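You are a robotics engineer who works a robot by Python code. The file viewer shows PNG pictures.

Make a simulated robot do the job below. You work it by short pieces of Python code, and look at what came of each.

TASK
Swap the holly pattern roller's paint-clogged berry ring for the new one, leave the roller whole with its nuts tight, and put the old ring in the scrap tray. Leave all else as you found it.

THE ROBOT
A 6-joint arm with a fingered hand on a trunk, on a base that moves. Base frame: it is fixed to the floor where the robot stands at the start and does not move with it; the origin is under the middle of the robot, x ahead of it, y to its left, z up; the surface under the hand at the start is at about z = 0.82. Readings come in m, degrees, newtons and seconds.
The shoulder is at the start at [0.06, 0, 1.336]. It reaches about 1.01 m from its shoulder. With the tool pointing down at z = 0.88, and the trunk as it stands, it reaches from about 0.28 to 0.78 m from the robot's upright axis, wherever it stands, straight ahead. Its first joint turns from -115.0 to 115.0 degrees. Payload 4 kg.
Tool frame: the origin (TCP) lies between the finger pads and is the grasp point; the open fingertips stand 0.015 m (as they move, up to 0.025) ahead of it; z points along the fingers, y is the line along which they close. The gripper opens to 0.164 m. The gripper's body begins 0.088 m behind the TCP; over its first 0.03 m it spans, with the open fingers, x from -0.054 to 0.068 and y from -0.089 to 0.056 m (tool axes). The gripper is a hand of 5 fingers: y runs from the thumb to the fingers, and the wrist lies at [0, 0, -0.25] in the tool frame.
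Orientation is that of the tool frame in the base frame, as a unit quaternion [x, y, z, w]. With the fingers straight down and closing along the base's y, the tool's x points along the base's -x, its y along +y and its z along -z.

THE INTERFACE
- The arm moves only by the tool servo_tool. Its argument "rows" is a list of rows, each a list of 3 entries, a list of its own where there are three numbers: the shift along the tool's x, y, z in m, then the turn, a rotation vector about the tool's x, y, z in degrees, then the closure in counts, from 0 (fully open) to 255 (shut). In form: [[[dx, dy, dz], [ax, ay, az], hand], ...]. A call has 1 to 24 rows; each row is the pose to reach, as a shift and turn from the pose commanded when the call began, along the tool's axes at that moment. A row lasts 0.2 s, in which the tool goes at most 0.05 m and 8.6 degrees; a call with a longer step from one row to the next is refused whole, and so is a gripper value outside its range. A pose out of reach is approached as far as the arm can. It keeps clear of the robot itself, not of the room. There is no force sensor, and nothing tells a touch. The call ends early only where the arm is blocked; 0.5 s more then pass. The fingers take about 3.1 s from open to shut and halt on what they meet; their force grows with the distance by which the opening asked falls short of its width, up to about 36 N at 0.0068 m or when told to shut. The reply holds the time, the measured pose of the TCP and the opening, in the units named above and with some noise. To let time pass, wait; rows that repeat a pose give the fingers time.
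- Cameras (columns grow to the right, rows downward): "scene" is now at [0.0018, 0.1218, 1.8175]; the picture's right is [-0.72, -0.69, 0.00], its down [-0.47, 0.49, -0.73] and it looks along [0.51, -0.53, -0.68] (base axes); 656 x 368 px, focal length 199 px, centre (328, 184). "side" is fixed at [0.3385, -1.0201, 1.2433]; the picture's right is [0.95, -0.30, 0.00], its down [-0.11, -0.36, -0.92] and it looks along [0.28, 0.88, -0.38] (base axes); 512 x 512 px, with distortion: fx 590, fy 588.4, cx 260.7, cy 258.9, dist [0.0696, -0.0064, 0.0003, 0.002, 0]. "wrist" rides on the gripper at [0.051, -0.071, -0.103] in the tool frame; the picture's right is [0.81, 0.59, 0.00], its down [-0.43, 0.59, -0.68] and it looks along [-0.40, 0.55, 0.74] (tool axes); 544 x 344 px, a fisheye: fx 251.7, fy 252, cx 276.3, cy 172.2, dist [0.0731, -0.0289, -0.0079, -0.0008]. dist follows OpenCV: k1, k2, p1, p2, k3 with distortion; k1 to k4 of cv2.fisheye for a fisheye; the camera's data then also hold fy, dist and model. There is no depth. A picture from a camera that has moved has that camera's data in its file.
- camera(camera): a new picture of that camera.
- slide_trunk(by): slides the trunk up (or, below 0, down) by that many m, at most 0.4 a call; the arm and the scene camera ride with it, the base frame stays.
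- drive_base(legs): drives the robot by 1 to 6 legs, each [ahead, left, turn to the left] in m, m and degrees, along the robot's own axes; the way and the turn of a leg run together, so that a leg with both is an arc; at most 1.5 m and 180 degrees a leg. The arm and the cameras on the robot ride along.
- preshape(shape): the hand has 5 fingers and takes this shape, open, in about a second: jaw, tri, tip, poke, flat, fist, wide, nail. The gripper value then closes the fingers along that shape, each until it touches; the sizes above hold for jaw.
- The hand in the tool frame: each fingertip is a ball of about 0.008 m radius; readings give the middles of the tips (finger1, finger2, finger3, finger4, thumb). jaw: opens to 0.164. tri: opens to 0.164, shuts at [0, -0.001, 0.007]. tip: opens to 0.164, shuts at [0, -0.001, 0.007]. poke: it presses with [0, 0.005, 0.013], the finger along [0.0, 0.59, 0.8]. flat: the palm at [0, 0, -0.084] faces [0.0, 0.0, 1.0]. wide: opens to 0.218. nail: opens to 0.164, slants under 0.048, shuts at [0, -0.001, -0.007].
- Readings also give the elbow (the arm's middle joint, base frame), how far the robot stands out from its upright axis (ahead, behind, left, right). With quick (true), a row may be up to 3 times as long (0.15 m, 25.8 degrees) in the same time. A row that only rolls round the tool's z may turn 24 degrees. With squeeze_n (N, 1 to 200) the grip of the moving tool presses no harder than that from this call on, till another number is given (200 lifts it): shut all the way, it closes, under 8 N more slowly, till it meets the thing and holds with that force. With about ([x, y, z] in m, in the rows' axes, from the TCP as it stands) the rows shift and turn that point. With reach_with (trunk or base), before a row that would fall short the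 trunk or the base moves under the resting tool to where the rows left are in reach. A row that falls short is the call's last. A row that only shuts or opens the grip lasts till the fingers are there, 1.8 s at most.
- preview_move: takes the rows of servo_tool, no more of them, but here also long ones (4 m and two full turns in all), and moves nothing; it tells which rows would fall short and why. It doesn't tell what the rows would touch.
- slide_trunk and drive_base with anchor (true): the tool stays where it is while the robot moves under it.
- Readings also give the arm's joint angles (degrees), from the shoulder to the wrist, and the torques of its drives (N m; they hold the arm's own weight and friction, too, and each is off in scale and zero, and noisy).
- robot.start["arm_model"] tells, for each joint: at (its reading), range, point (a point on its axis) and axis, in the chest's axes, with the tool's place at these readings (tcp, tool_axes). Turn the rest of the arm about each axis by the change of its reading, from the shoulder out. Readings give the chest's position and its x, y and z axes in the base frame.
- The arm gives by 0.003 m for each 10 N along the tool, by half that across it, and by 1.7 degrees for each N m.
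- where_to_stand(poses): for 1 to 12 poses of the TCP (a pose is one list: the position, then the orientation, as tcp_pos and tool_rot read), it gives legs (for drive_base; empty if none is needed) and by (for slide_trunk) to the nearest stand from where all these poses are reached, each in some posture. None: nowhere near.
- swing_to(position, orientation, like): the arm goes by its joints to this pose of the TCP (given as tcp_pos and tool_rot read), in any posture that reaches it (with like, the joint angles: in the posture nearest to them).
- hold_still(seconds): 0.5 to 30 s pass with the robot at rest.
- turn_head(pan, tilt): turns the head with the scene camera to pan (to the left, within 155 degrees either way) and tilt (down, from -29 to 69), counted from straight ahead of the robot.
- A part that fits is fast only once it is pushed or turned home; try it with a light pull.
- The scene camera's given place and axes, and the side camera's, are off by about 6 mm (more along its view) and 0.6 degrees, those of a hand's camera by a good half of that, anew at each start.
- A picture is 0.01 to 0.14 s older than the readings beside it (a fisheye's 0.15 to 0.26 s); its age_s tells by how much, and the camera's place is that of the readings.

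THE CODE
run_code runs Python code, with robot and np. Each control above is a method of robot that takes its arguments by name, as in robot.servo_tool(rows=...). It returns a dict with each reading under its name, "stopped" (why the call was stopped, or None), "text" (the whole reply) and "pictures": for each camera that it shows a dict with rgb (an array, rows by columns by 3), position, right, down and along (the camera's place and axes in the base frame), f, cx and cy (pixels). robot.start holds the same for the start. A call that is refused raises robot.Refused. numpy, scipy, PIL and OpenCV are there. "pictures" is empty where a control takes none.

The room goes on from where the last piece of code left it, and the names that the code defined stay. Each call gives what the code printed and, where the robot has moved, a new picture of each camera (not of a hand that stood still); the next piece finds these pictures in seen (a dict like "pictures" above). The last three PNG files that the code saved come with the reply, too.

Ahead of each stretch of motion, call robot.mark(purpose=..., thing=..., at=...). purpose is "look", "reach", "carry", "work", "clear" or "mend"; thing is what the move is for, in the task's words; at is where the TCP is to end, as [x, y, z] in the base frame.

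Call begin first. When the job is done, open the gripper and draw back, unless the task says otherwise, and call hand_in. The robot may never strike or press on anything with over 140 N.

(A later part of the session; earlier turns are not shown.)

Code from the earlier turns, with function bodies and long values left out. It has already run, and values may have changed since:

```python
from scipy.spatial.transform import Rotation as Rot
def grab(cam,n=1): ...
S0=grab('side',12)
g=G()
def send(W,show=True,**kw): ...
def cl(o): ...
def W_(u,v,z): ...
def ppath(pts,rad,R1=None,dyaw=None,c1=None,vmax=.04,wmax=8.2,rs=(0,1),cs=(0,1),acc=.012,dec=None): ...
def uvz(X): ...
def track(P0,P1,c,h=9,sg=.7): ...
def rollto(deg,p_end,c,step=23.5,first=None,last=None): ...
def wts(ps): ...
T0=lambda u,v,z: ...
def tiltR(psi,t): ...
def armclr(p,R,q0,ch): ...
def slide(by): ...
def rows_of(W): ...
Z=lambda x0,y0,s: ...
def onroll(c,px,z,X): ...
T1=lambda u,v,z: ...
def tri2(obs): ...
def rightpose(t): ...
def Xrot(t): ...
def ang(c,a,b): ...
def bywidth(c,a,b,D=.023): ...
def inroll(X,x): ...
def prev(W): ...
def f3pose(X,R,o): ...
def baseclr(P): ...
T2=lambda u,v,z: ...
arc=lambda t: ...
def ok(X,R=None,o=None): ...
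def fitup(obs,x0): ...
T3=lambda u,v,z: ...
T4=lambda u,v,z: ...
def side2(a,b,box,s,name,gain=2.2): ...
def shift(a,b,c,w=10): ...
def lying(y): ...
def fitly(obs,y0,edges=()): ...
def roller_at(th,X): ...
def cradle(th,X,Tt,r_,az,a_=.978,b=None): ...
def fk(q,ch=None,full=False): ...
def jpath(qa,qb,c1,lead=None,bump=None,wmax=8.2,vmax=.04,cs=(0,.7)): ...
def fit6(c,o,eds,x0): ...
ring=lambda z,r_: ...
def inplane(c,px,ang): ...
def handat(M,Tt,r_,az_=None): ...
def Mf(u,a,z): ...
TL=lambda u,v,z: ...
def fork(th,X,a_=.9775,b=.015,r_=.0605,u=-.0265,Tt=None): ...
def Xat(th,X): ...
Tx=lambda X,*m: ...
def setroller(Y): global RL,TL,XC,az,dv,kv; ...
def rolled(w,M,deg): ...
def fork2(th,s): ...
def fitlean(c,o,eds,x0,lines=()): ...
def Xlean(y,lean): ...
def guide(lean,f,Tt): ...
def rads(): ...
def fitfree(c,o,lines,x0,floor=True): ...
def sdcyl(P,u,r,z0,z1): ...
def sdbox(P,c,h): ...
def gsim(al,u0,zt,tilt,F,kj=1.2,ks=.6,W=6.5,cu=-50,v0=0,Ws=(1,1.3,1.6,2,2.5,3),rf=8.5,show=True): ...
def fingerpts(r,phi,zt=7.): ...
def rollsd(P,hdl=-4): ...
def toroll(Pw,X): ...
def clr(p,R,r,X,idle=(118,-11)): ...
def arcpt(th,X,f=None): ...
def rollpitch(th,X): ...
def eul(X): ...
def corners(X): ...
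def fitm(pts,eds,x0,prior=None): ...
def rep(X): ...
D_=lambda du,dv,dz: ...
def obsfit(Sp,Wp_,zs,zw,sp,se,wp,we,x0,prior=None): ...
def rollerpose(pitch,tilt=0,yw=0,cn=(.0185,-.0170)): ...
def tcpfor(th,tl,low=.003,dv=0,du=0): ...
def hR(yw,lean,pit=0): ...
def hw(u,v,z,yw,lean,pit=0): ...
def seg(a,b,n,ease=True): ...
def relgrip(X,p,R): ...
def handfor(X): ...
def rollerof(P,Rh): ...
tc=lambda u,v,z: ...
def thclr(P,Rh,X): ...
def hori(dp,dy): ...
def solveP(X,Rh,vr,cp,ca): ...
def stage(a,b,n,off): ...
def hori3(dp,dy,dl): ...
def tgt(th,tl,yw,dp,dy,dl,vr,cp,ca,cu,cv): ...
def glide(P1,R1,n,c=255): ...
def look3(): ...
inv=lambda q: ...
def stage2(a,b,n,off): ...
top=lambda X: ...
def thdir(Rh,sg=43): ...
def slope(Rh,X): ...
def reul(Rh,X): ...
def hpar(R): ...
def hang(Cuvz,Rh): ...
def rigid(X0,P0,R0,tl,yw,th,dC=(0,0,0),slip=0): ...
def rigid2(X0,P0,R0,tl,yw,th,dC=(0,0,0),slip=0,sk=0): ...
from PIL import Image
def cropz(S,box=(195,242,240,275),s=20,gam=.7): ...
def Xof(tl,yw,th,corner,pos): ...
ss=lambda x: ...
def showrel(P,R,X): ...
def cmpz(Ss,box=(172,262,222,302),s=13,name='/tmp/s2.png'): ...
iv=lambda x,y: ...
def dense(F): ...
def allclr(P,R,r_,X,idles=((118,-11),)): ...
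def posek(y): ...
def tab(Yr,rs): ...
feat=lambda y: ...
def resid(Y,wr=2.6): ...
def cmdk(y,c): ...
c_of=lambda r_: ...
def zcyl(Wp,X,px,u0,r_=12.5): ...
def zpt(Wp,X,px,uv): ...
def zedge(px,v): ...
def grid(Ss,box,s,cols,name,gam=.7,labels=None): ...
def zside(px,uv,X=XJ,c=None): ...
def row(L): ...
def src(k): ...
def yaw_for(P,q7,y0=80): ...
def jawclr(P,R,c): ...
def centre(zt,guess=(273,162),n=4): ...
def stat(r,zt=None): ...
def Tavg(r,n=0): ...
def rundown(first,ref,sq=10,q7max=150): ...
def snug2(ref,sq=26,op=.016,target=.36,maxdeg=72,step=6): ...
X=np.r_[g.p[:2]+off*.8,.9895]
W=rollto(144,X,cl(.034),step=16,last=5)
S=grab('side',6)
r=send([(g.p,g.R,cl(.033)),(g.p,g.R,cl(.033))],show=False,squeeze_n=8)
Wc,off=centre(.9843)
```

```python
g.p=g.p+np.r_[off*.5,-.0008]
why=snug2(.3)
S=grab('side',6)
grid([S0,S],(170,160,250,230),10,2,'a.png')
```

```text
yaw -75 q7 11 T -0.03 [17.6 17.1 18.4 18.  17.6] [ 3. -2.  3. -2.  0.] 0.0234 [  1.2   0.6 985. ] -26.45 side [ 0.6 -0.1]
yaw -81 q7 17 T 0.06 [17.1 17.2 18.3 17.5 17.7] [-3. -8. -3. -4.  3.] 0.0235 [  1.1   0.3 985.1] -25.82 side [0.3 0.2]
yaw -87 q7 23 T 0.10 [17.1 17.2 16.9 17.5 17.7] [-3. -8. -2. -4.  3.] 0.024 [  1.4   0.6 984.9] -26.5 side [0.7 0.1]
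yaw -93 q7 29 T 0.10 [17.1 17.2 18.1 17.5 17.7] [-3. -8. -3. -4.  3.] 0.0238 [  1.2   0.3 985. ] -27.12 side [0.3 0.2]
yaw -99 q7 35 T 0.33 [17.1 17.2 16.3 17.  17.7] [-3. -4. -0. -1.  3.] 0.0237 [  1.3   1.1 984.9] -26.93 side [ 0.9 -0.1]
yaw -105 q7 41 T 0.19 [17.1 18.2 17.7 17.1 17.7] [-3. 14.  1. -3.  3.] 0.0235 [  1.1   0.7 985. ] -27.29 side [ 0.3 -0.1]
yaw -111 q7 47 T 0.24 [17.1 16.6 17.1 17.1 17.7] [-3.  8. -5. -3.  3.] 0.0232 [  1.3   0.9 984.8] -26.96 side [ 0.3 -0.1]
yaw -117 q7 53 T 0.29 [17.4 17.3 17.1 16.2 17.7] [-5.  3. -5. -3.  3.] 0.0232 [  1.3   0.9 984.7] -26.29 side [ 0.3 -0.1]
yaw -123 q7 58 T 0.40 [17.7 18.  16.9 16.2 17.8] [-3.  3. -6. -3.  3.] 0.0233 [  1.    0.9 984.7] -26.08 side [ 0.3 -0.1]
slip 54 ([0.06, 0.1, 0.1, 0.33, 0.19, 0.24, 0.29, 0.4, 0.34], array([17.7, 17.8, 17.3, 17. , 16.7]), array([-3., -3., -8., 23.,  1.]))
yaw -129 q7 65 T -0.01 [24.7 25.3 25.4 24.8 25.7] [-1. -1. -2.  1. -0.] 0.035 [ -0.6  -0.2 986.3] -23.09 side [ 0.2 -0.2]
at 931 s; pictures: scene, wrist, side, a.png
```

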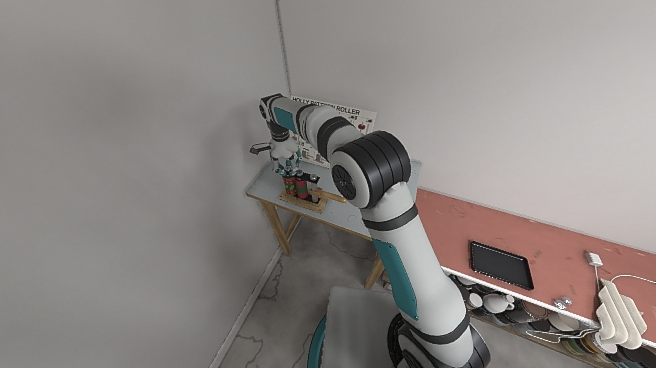

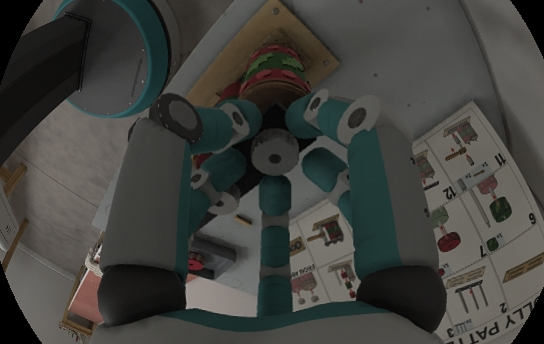

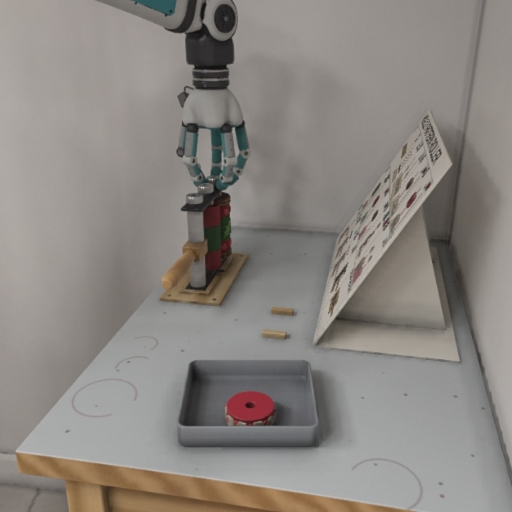

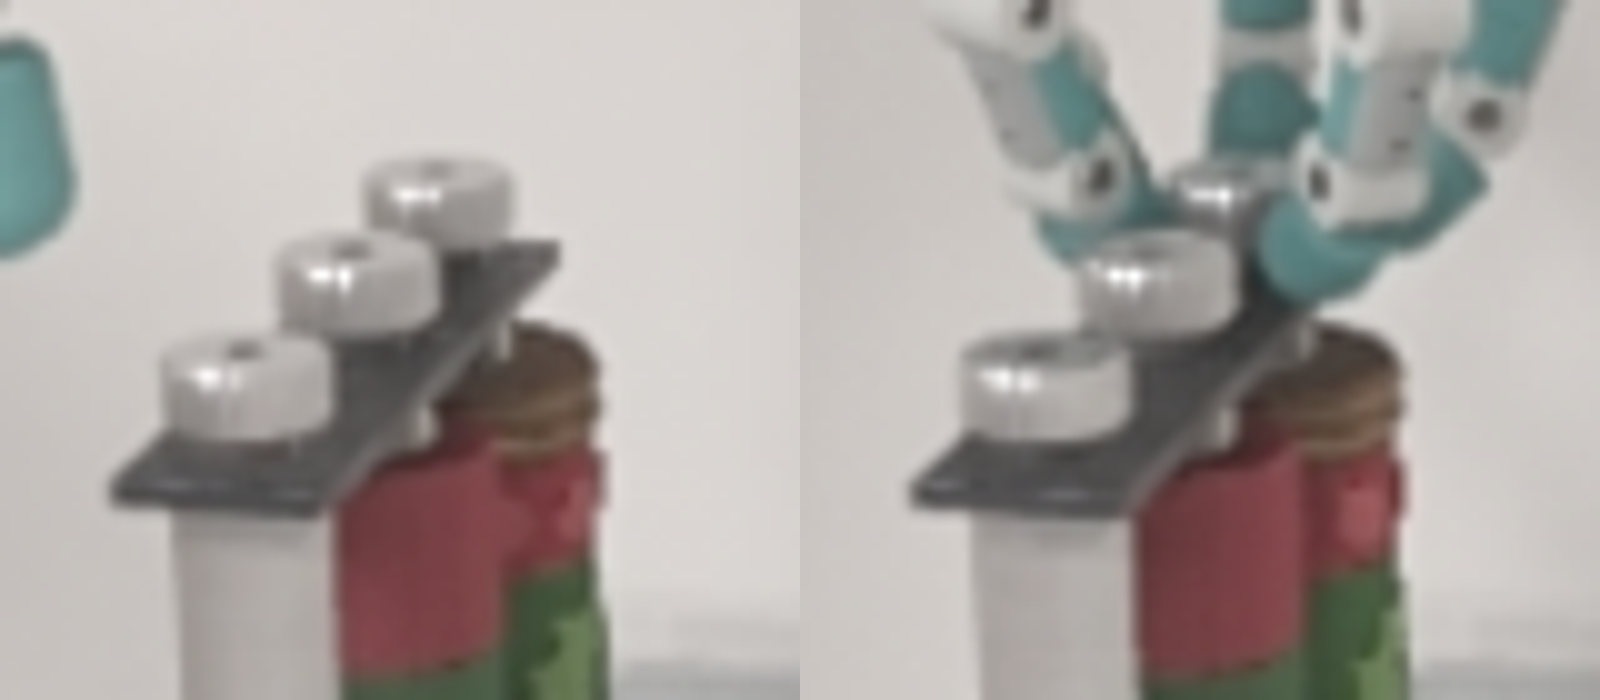

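```python
Wc0,off=centre(.9843);print(off)
robot.mark(purpose='work',thing='nut of the pattern rod',at=[float(x) for x in g.p-[0,0,.0033]])
g.p=g.p+np.r_[off*.5,-.0003]
why=snug2(.3,target=.38,maxdeg=42)
S=grab('side',6)
grid([S0,S],(170,160,250,230),10,2,'a.png')
```

```text
blob [274.5 158.3] nut [ -0.1   0.9 984.3] axis [  0.4   0.8 984.3] tcp [  0.4   0.8 987.4]
[-0.0002 -0.0005]
yaw -129 q7 65 T 0.02 [18.  16.2 16.7 17.  17.5] [ 3.  2. -3.  3. -2.] 0.0238 [  0.1   1.9 984.4] -24.14 side [ 0.2 -0.2]
yaw -135 q7 71 T 0.11 [18.6 16.7 16.8 16.3 17.5] [ 0. -5. -8. -2. -2.] 0.0236 [ -0.1   1.8 984.5] -24.62 side [ 0.2 -0.2]
yaw -141 q7 77 T 0.20 [18.8 16.8 16.3 16.3 17.5] [ -6.  -9. -11.  -6.  -2.] 0.0237 [ -0.5   1.9 984.2] -25.15 side [ 0.2 -0.1]
yaw -147 q7 83 T 0.27 [17.6 17.2 16.3 17.7 17.5] [-10. -13.  -8.  -8.  -2.] 0.0236 [  0.3   2.1 984.2] -25.21 side [ 0.2 -0.1]
yaw -153 q7 89 T 0.41 [18.1 16.4 16.3 17.7 17.5] [ -8. -13.  -8.  -8.  -2.] 0.0241 [  0.3   1.9 984.1] -24.65 side [ 0.2 -0.1]
yaw -159 q7 95 T 0.47 [18.1 16.4 16.3 17.7 17.5] [ -8. -13.  -8.  -8.  -2.] 0.0246 [  0.3   1.8 984. ] -24.98 side [ 0.2 -0.2]
done 30 ([0.11, 0.2, 0.27, 0.41, 0.47], array([18.1, 16.4, 16.3, 17.7, 17.5]), array([ -8., -13.,  -8.,  -8.,  -2.]))
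yaw -159 q7 95 T -0.11 [25.1 25.3 24.2 24.9 24.6] [-0. -2. -0. -2. -3.] 0.0339 [  0.3   1.6 984.8] -22.7 side [ 0.2 -0.2]
at 937 s; pictures: scene, wrist, side, a.png
```

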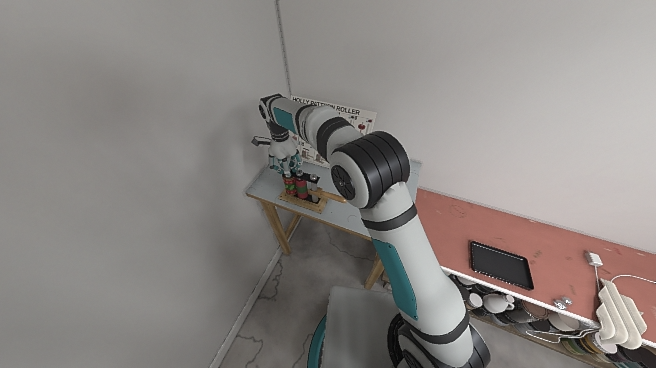

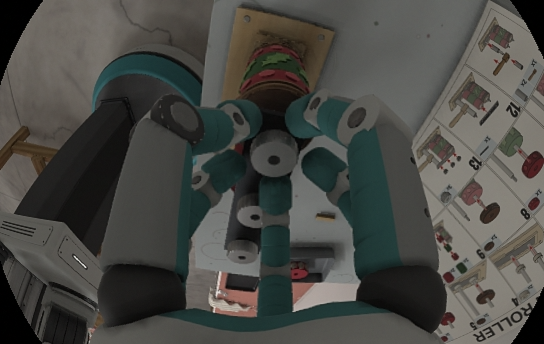

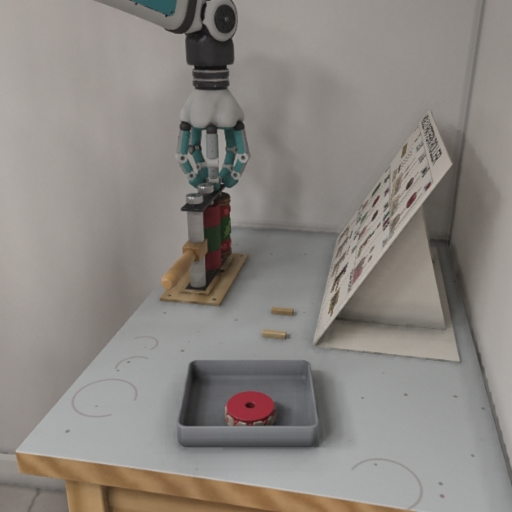

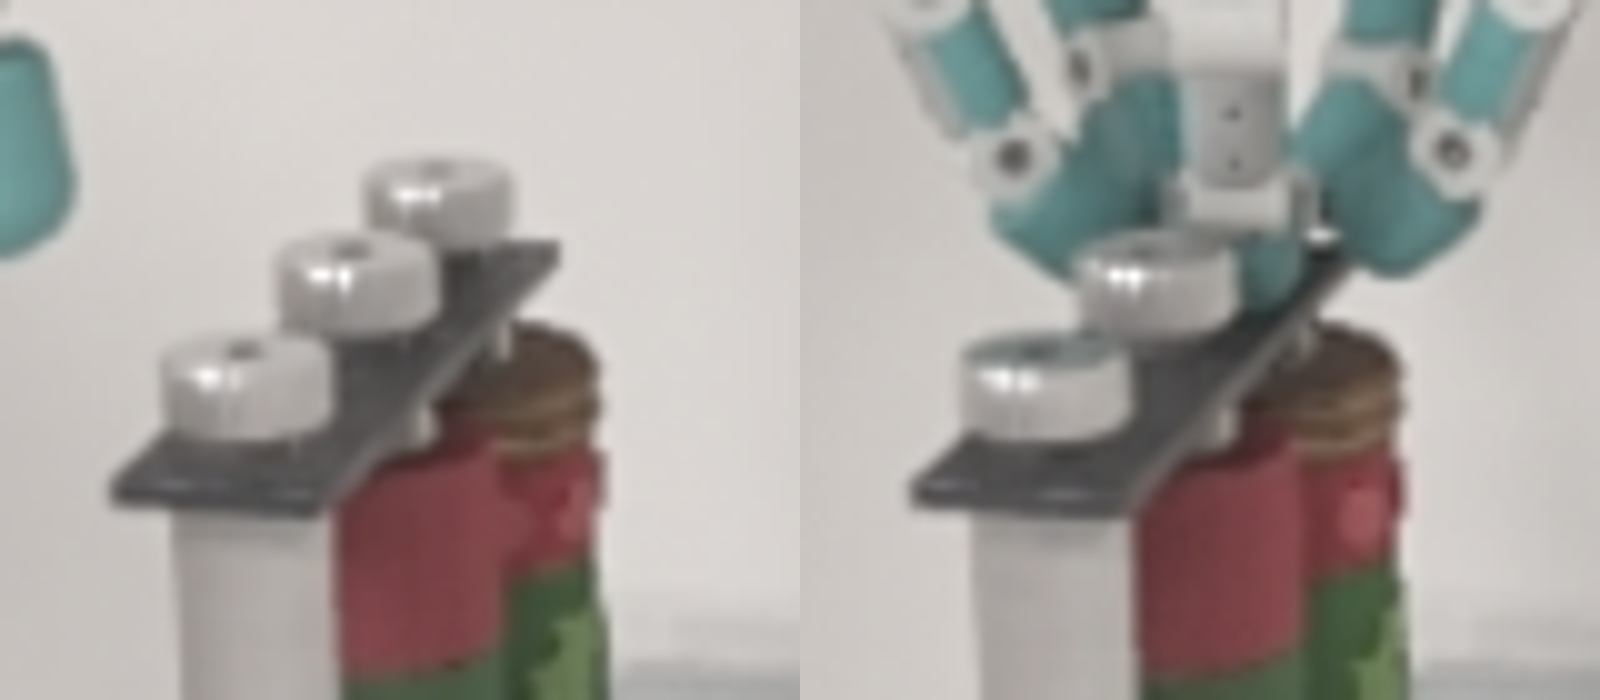

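```python
X=W_(-.05,-.10,1.13)
robot.mark(purpose='clear',thing='holly pattern roller',at=[float(x) for x in X])
W=ppath([np.r_[g.p[:2],1.07],X],[.035],dyaw=60,c1=0,rs=(.25,1),cs=(.25,1),vmax=.03,wmax=8,acc=.007,dec=.006)
print(len(W),[uvz(w[0]).tolist()+[int(w[2])] for w in W[:8]])
try: print(prev(W))
except Exception as e: print(e)
```

```text
18 [[1.7, 2.0, 992.2, 200], [1.7, 2.0, 1002.6, 200], [1.7, 2.0, 1019.4, 200], [1.6, 1.8, 1040.8, 198], [0.7, 0.0, 1052.2, 183], [-1.2, -3.7, 1063.0, 168], [-4.2, -9.6, 1072.5, 153], [-8.1, -17.2, 1080.3, 137]]
would fall short: row 6, 7, 8, 9, 10, 11, 12, 13, 14, 15, 16, 17, 18 (row 6: joint 5 at its end (1 is at the shoulder); short by 0.007 m and 2.0 degrees; the last pose is in reach with the trunk moved by 0.05 m; with reach_with the robot looks for a place from which the rows are in reach)
fingertips at the last pose, as now bent (base frame): [[0.453, -0.02, 1.121], [0.479, -0.034, 1.122], [0.475, -0.062, 1.122], [0.447, -0.068, 1.121], [0.433, -0.041, 1.121]]
at 937 s; pictures: scene, wrist, side
```

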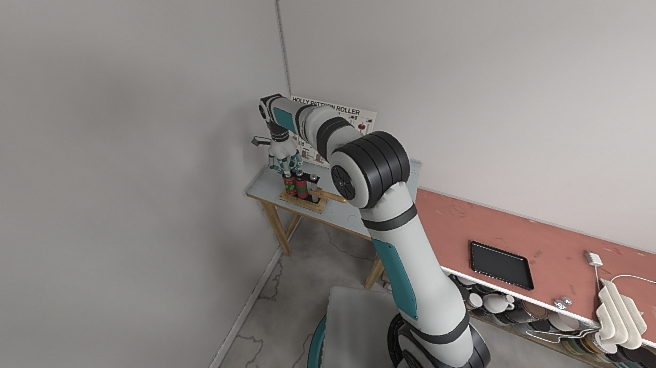

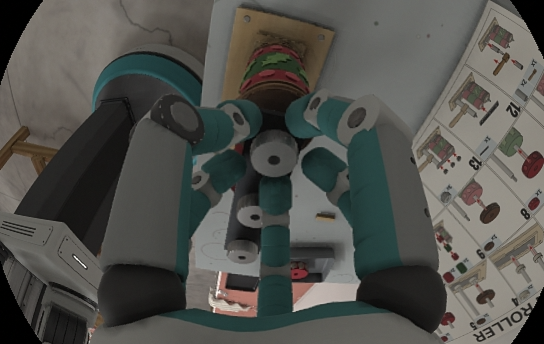

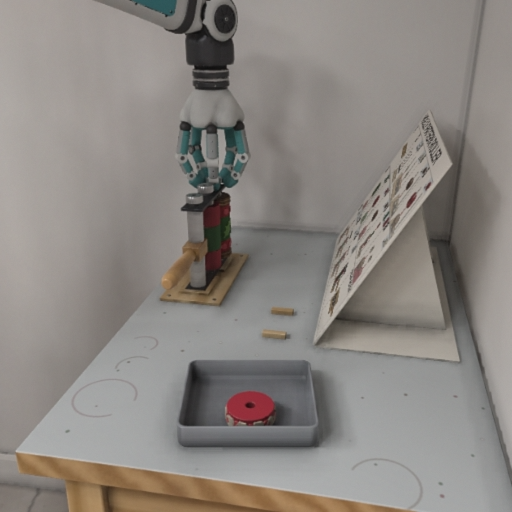

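```python
import io,contextlib
for X,top,tilt in ((W_(-.03,-.17,1.06),1.045,0),(W_(-.03,-.15,1.10),1.05,15),(W_(-.03,-.15,1.12),1.05,20)):
    d=np.r_[g.p[:2]-np.array([-0.076,-0.330]),0];d/=np.linalg.norm(d);ax=np.cross(d,[0,0,1])
    R1=Rot.from_rotvec(ax*np.radians(tilt))*g.R
    W=ppath([np.r_[g.p[:2],top],X],[.02],R1=R1,c1=0,rs=(.22,.8),cs=(.25,1),vmax=.03,wmax=8,acc=.007,dec=.006)
    print(tilt,np.round(R1.apply([0,0,1]),2),len(W),[uvz(w[0]).tolist()+[int(w[2])] for w in W[:9]]);prev(W)
```

```text
0 [ 0.  0. -1.] 18 [[1.7, 2.0, 992.4, 200], [1.7, 2.0, 1003.2, 200], [1.7, 2.0, 1020.5, 200], [0.4, -5.0, 1042.3, 200], [-1.8, -17.0, 1046.6, 185], [-4.2, -29.8, 1047.8, 169], [-6.5, -42.5, 1048.9, 154], [-8.9, -55.3, 1050.0, 138], [-11.2, -68.0, 1051.1, 123]]
15 [ 0.24  0.1  -0.97] 18 [[1.7, 2.0, 992.4, 200], [1.7, 2.0, 1003.0, 200], [1.7, 2.0, 1020.2, 200], [1.1, -0.7, 1043.2, 200], [-0.6, -8.9, 1052.4, 184], [-3.0, -20.3, 1057.3, 169], [-5.4, -32.0, 1061.2, 153], [-7.9, -43.8, 1065.1, 138], [-10.3, -55.6, 1068.9, 123]]
20 [ 0.31  0.14 -0.94] 18 [[1.7, 2.0, 992.4, 200], [1.7, 2.0, 1003.2, 200], [1.7, 2.0, 1020.6, 200], [1.1, -1.0, 1044.2, 200], [-0.7, -9.4, 1054.4, 185], [-3.1, -20.8, 1060.5, 169], [-5.5, -32.6, 1065.9, 154], [-8.0, -44.3, 1071.3, 138], [-10.4, -56.1, 1076.7, 123]]
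at 940 s; pictures: scene, wrist, side
```

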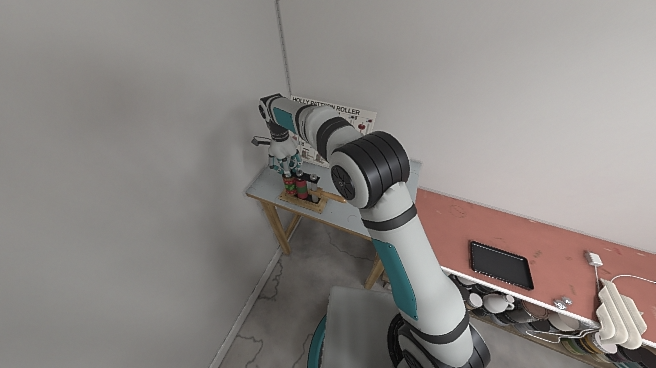

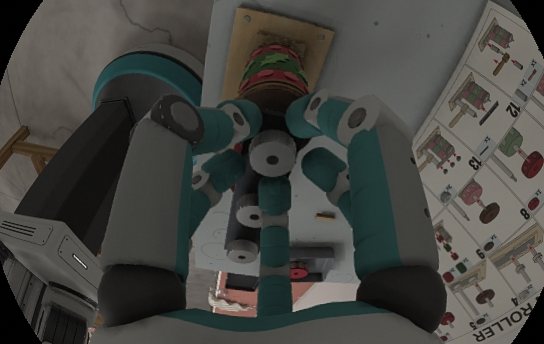

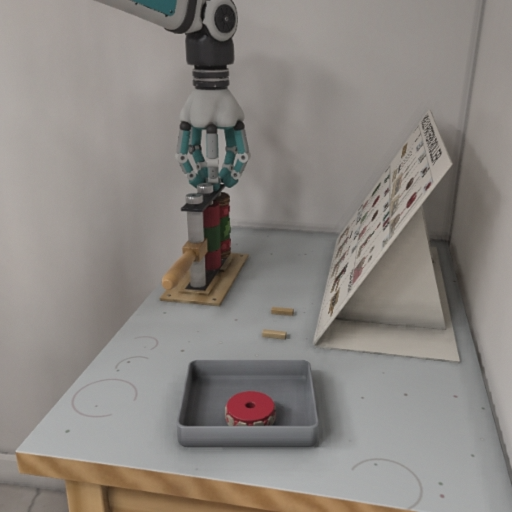

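```python
X=W_(-.03,-.15,1.11);d=np.r_[g.p[:2]-np.array([-0.076,-0.330]),0];d/=np.linalg.norm(d);ax=np.cross(d,[0,0,1])
R1=Rot.from_rotvec(ax*np.radians(18))*g.R
W=ppath([np.r_[g.p[:2],1.05],X],[.02],R1=R1,c1=0,rs=(.2,.8),cs=(.25,1),vmax=.03,wmax=8,acc=.007,dec=.006)
print(prev(W))
```

```text
every row is in reach
fingertips at the last pose, as now bent (base frame): [[0.444, 0.014, 1.109], [0.445, -0.016, 1.106], [0.42, -0.027, 1.096], [0.402, -0.004, 1.094], [0.416, 0.021, 1.101]]
at 943 s; pictures: scene, wrist, side
```

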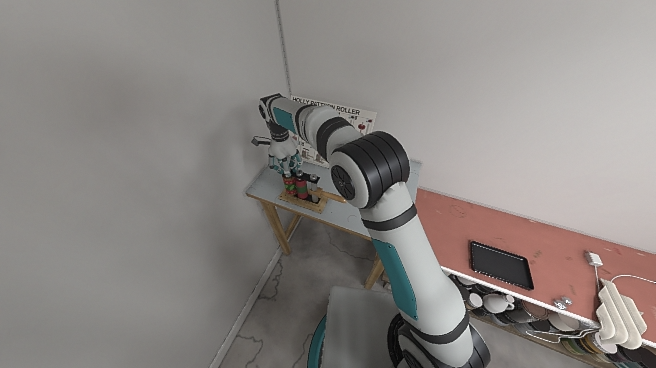

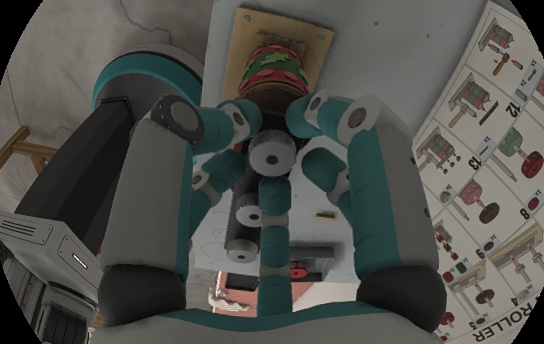

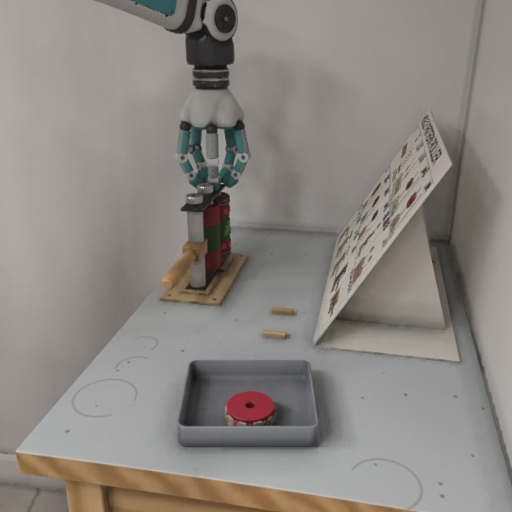

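```python
robot.mark(purpose='clear',thing='holly pattern roller',at=[float(x) for x in X])
r=send(W,squeeze_n=200)
S=grab('side',16)
for nm,q in (('A',(193.9,199)),('B',(205,188)),('C',(213.5,179.5)),('plate',(187,217)),('handle',(170,281)),('foot',(198,287))):
    t=track(S0,S,q,h=5);print(nm,np.round(t[0]-q,2),t[1])
grid([S0,S],(170,160,250,230),10,2,'a.png')
grid([S0,S],(150,165,260,315),7,2,'b.png')
Wc=grab('wrist',6);Image.fromarray(Wc['rgb']).resize((1632,1032),Image.LANCZOS).save('c.png')
```

```text
t 947.4 stop None tcp [ 0.4236 -0.0021  1.1078] err mm [-2.1 -0.7 -2.2] rot err [-0.2  0.1  0.2] yaw -158.7 open 0.1093
  q [-55.2, 6.7, 0.0, 98.6, -6.0, 57.6, 111.3] tq [0.65, -13.2, 1.87, -12.62, 0.21, -0.23, -0.36] chest z 1.0699
  tips [[59.1, -18.6, 6.8], [36.1, 49.6, 6.7], [-35.8, 50.0, 7.2], [-59.4, -18.9, 6.7], [-0.6, -62.0, 6.6]]
A [-0.64  0.49] 0.25
B [-0.84  0.19] 0.23
C [-0.71  0.11] 0.3
plate [-0.16 -0.  ] 0.12
handle [-0.11 -0.04] 0.09
foot [ 0.29 -0.  ] 0.08
at 948 s; pictures: scene, wrist, side, a.png, b.png, c.png
```

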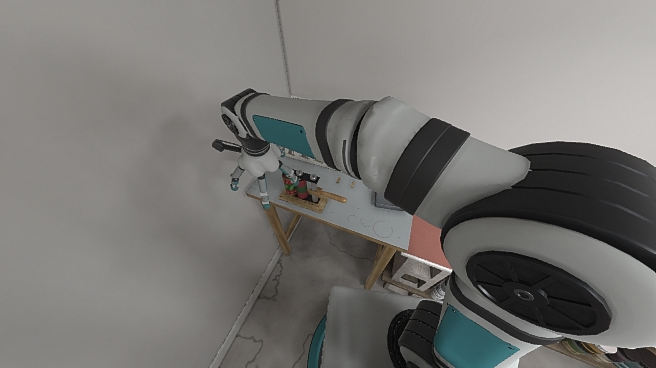

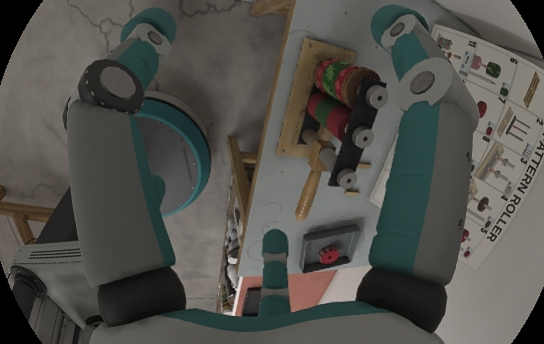

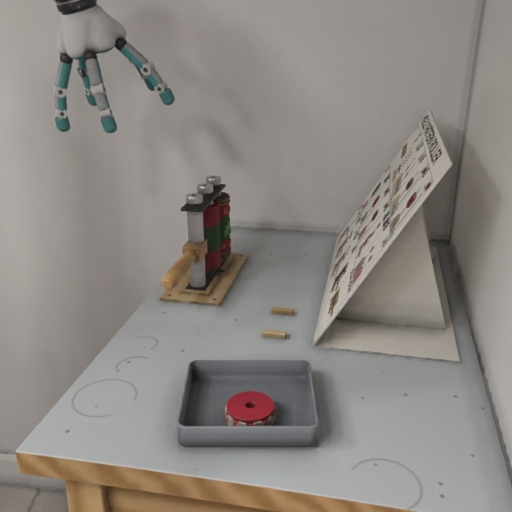

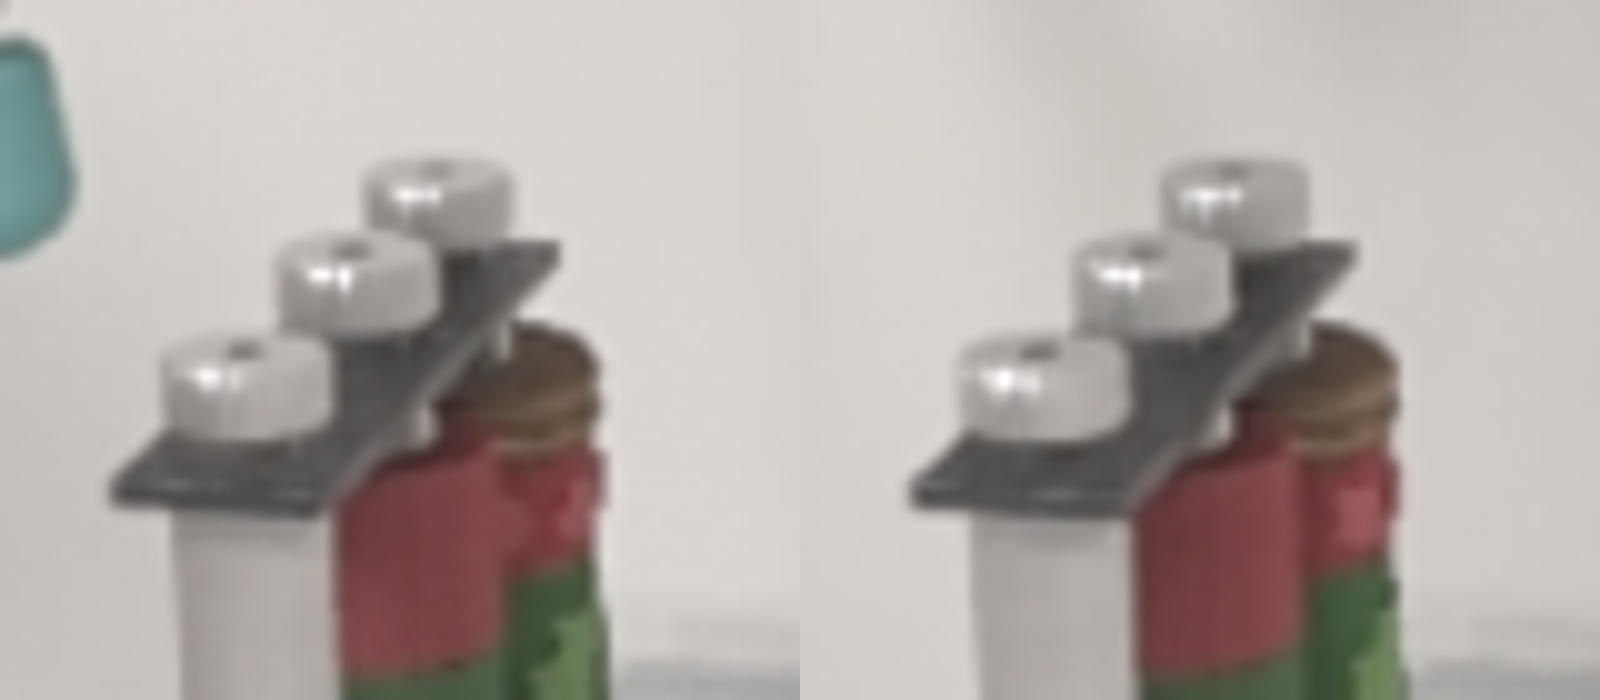

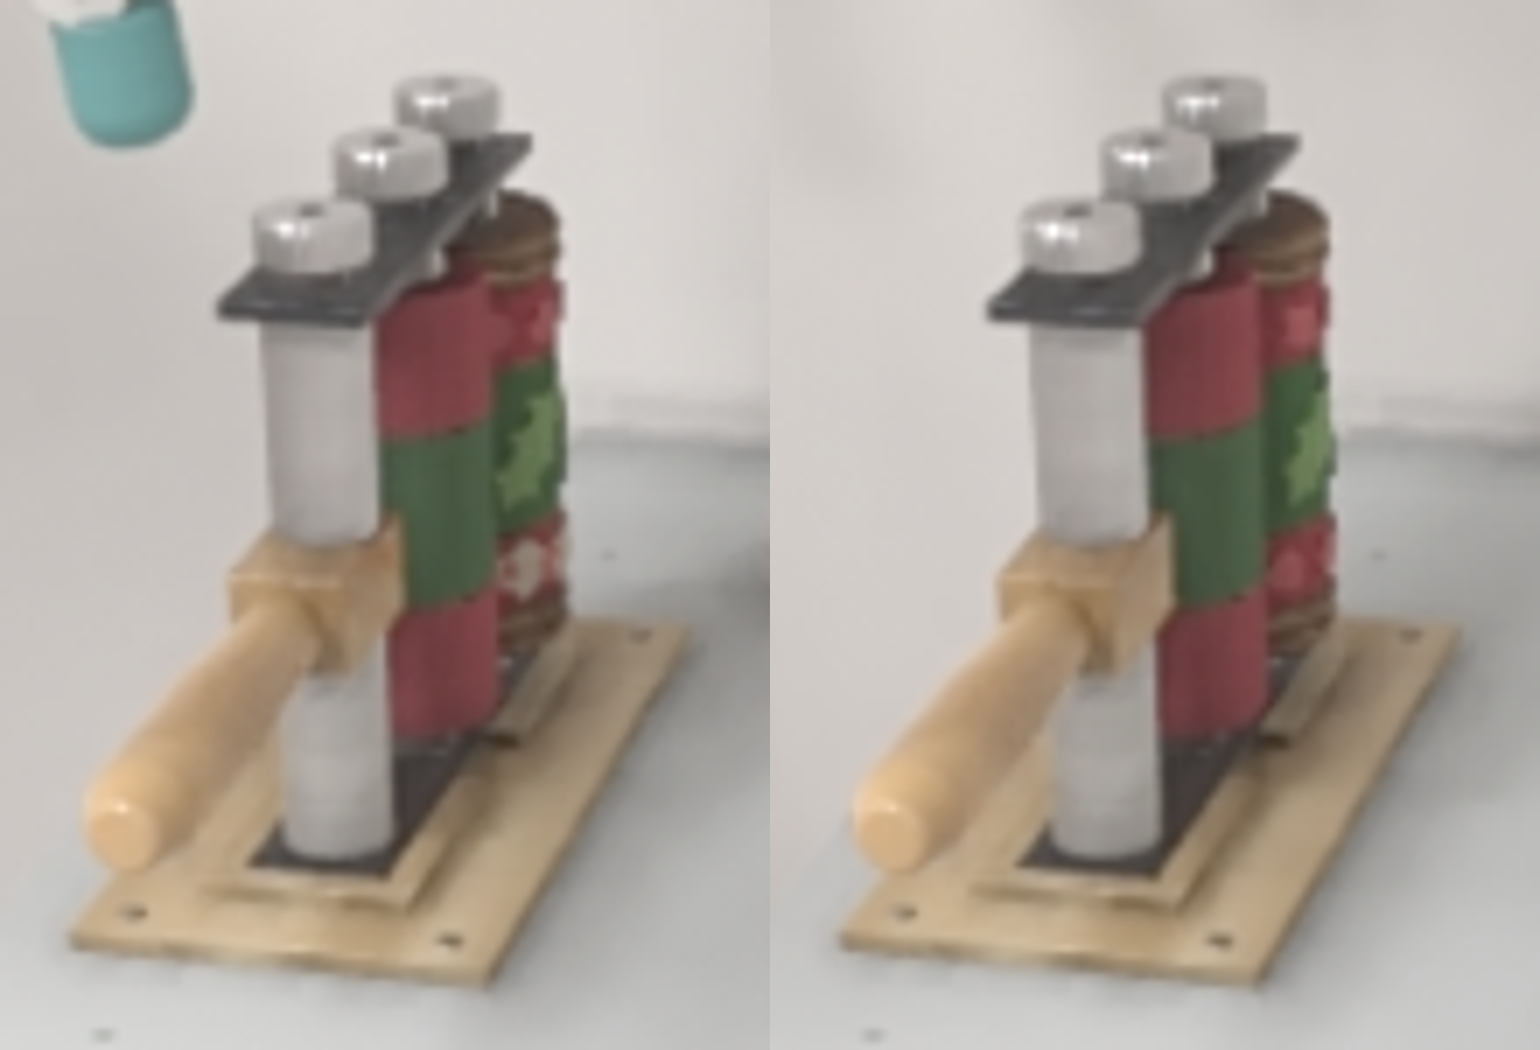

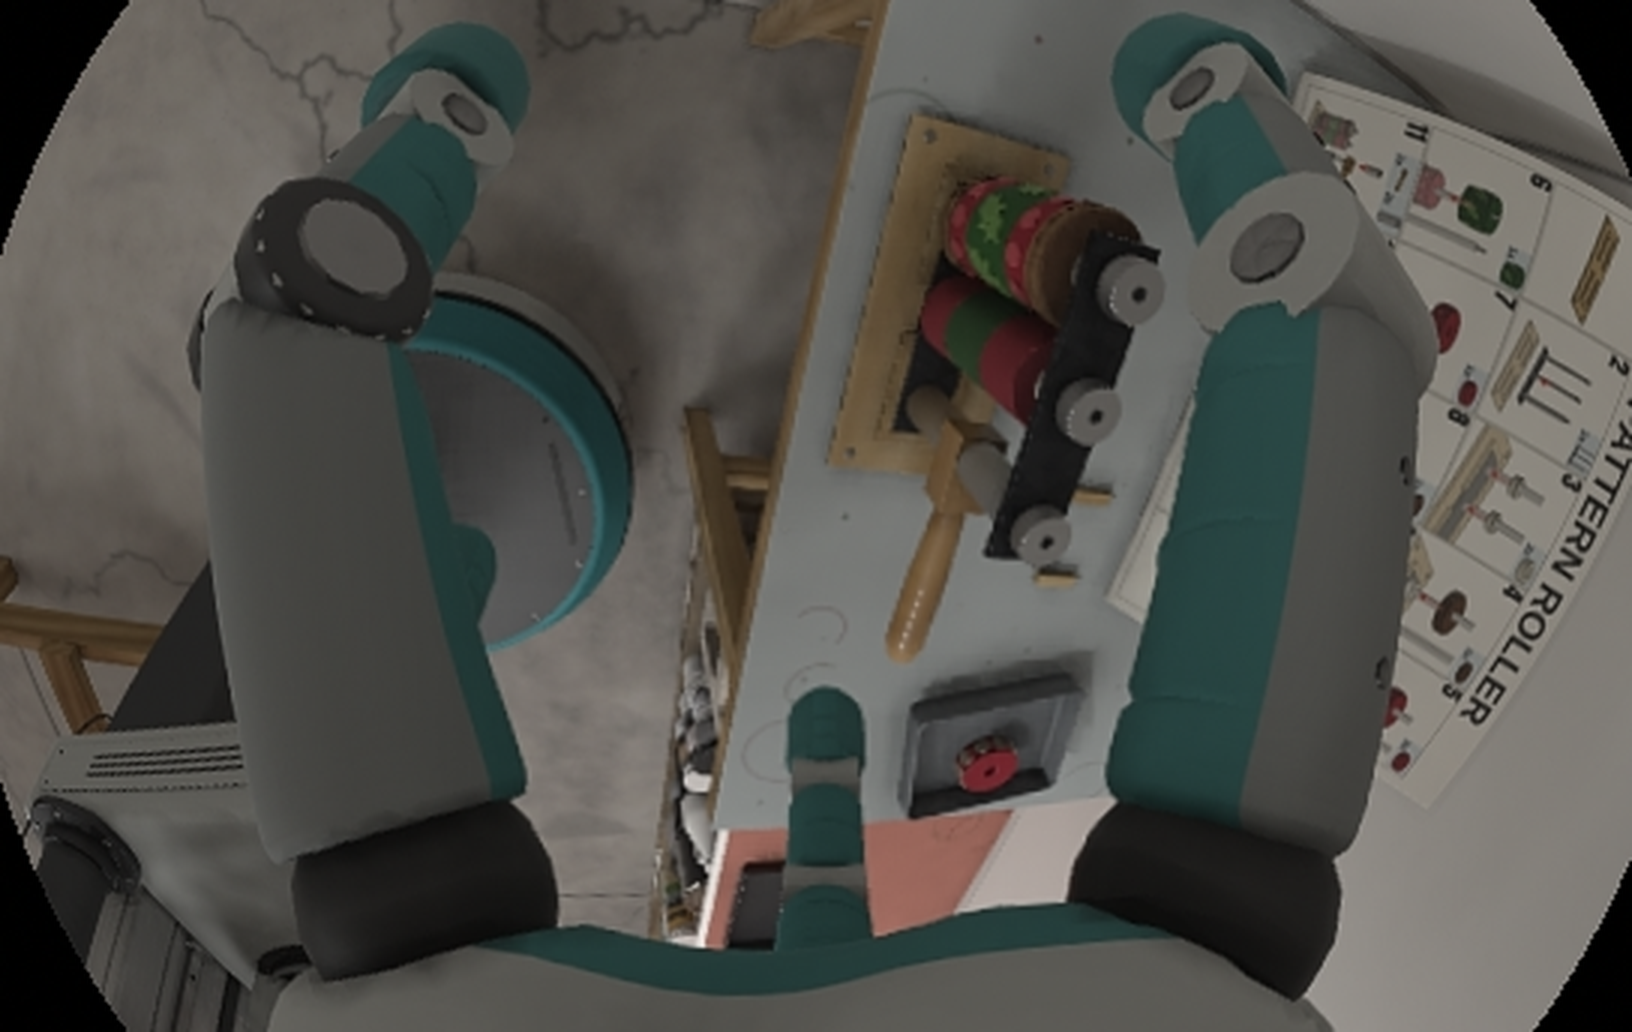

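Request:
hand_in()

```text
Handed in.
```

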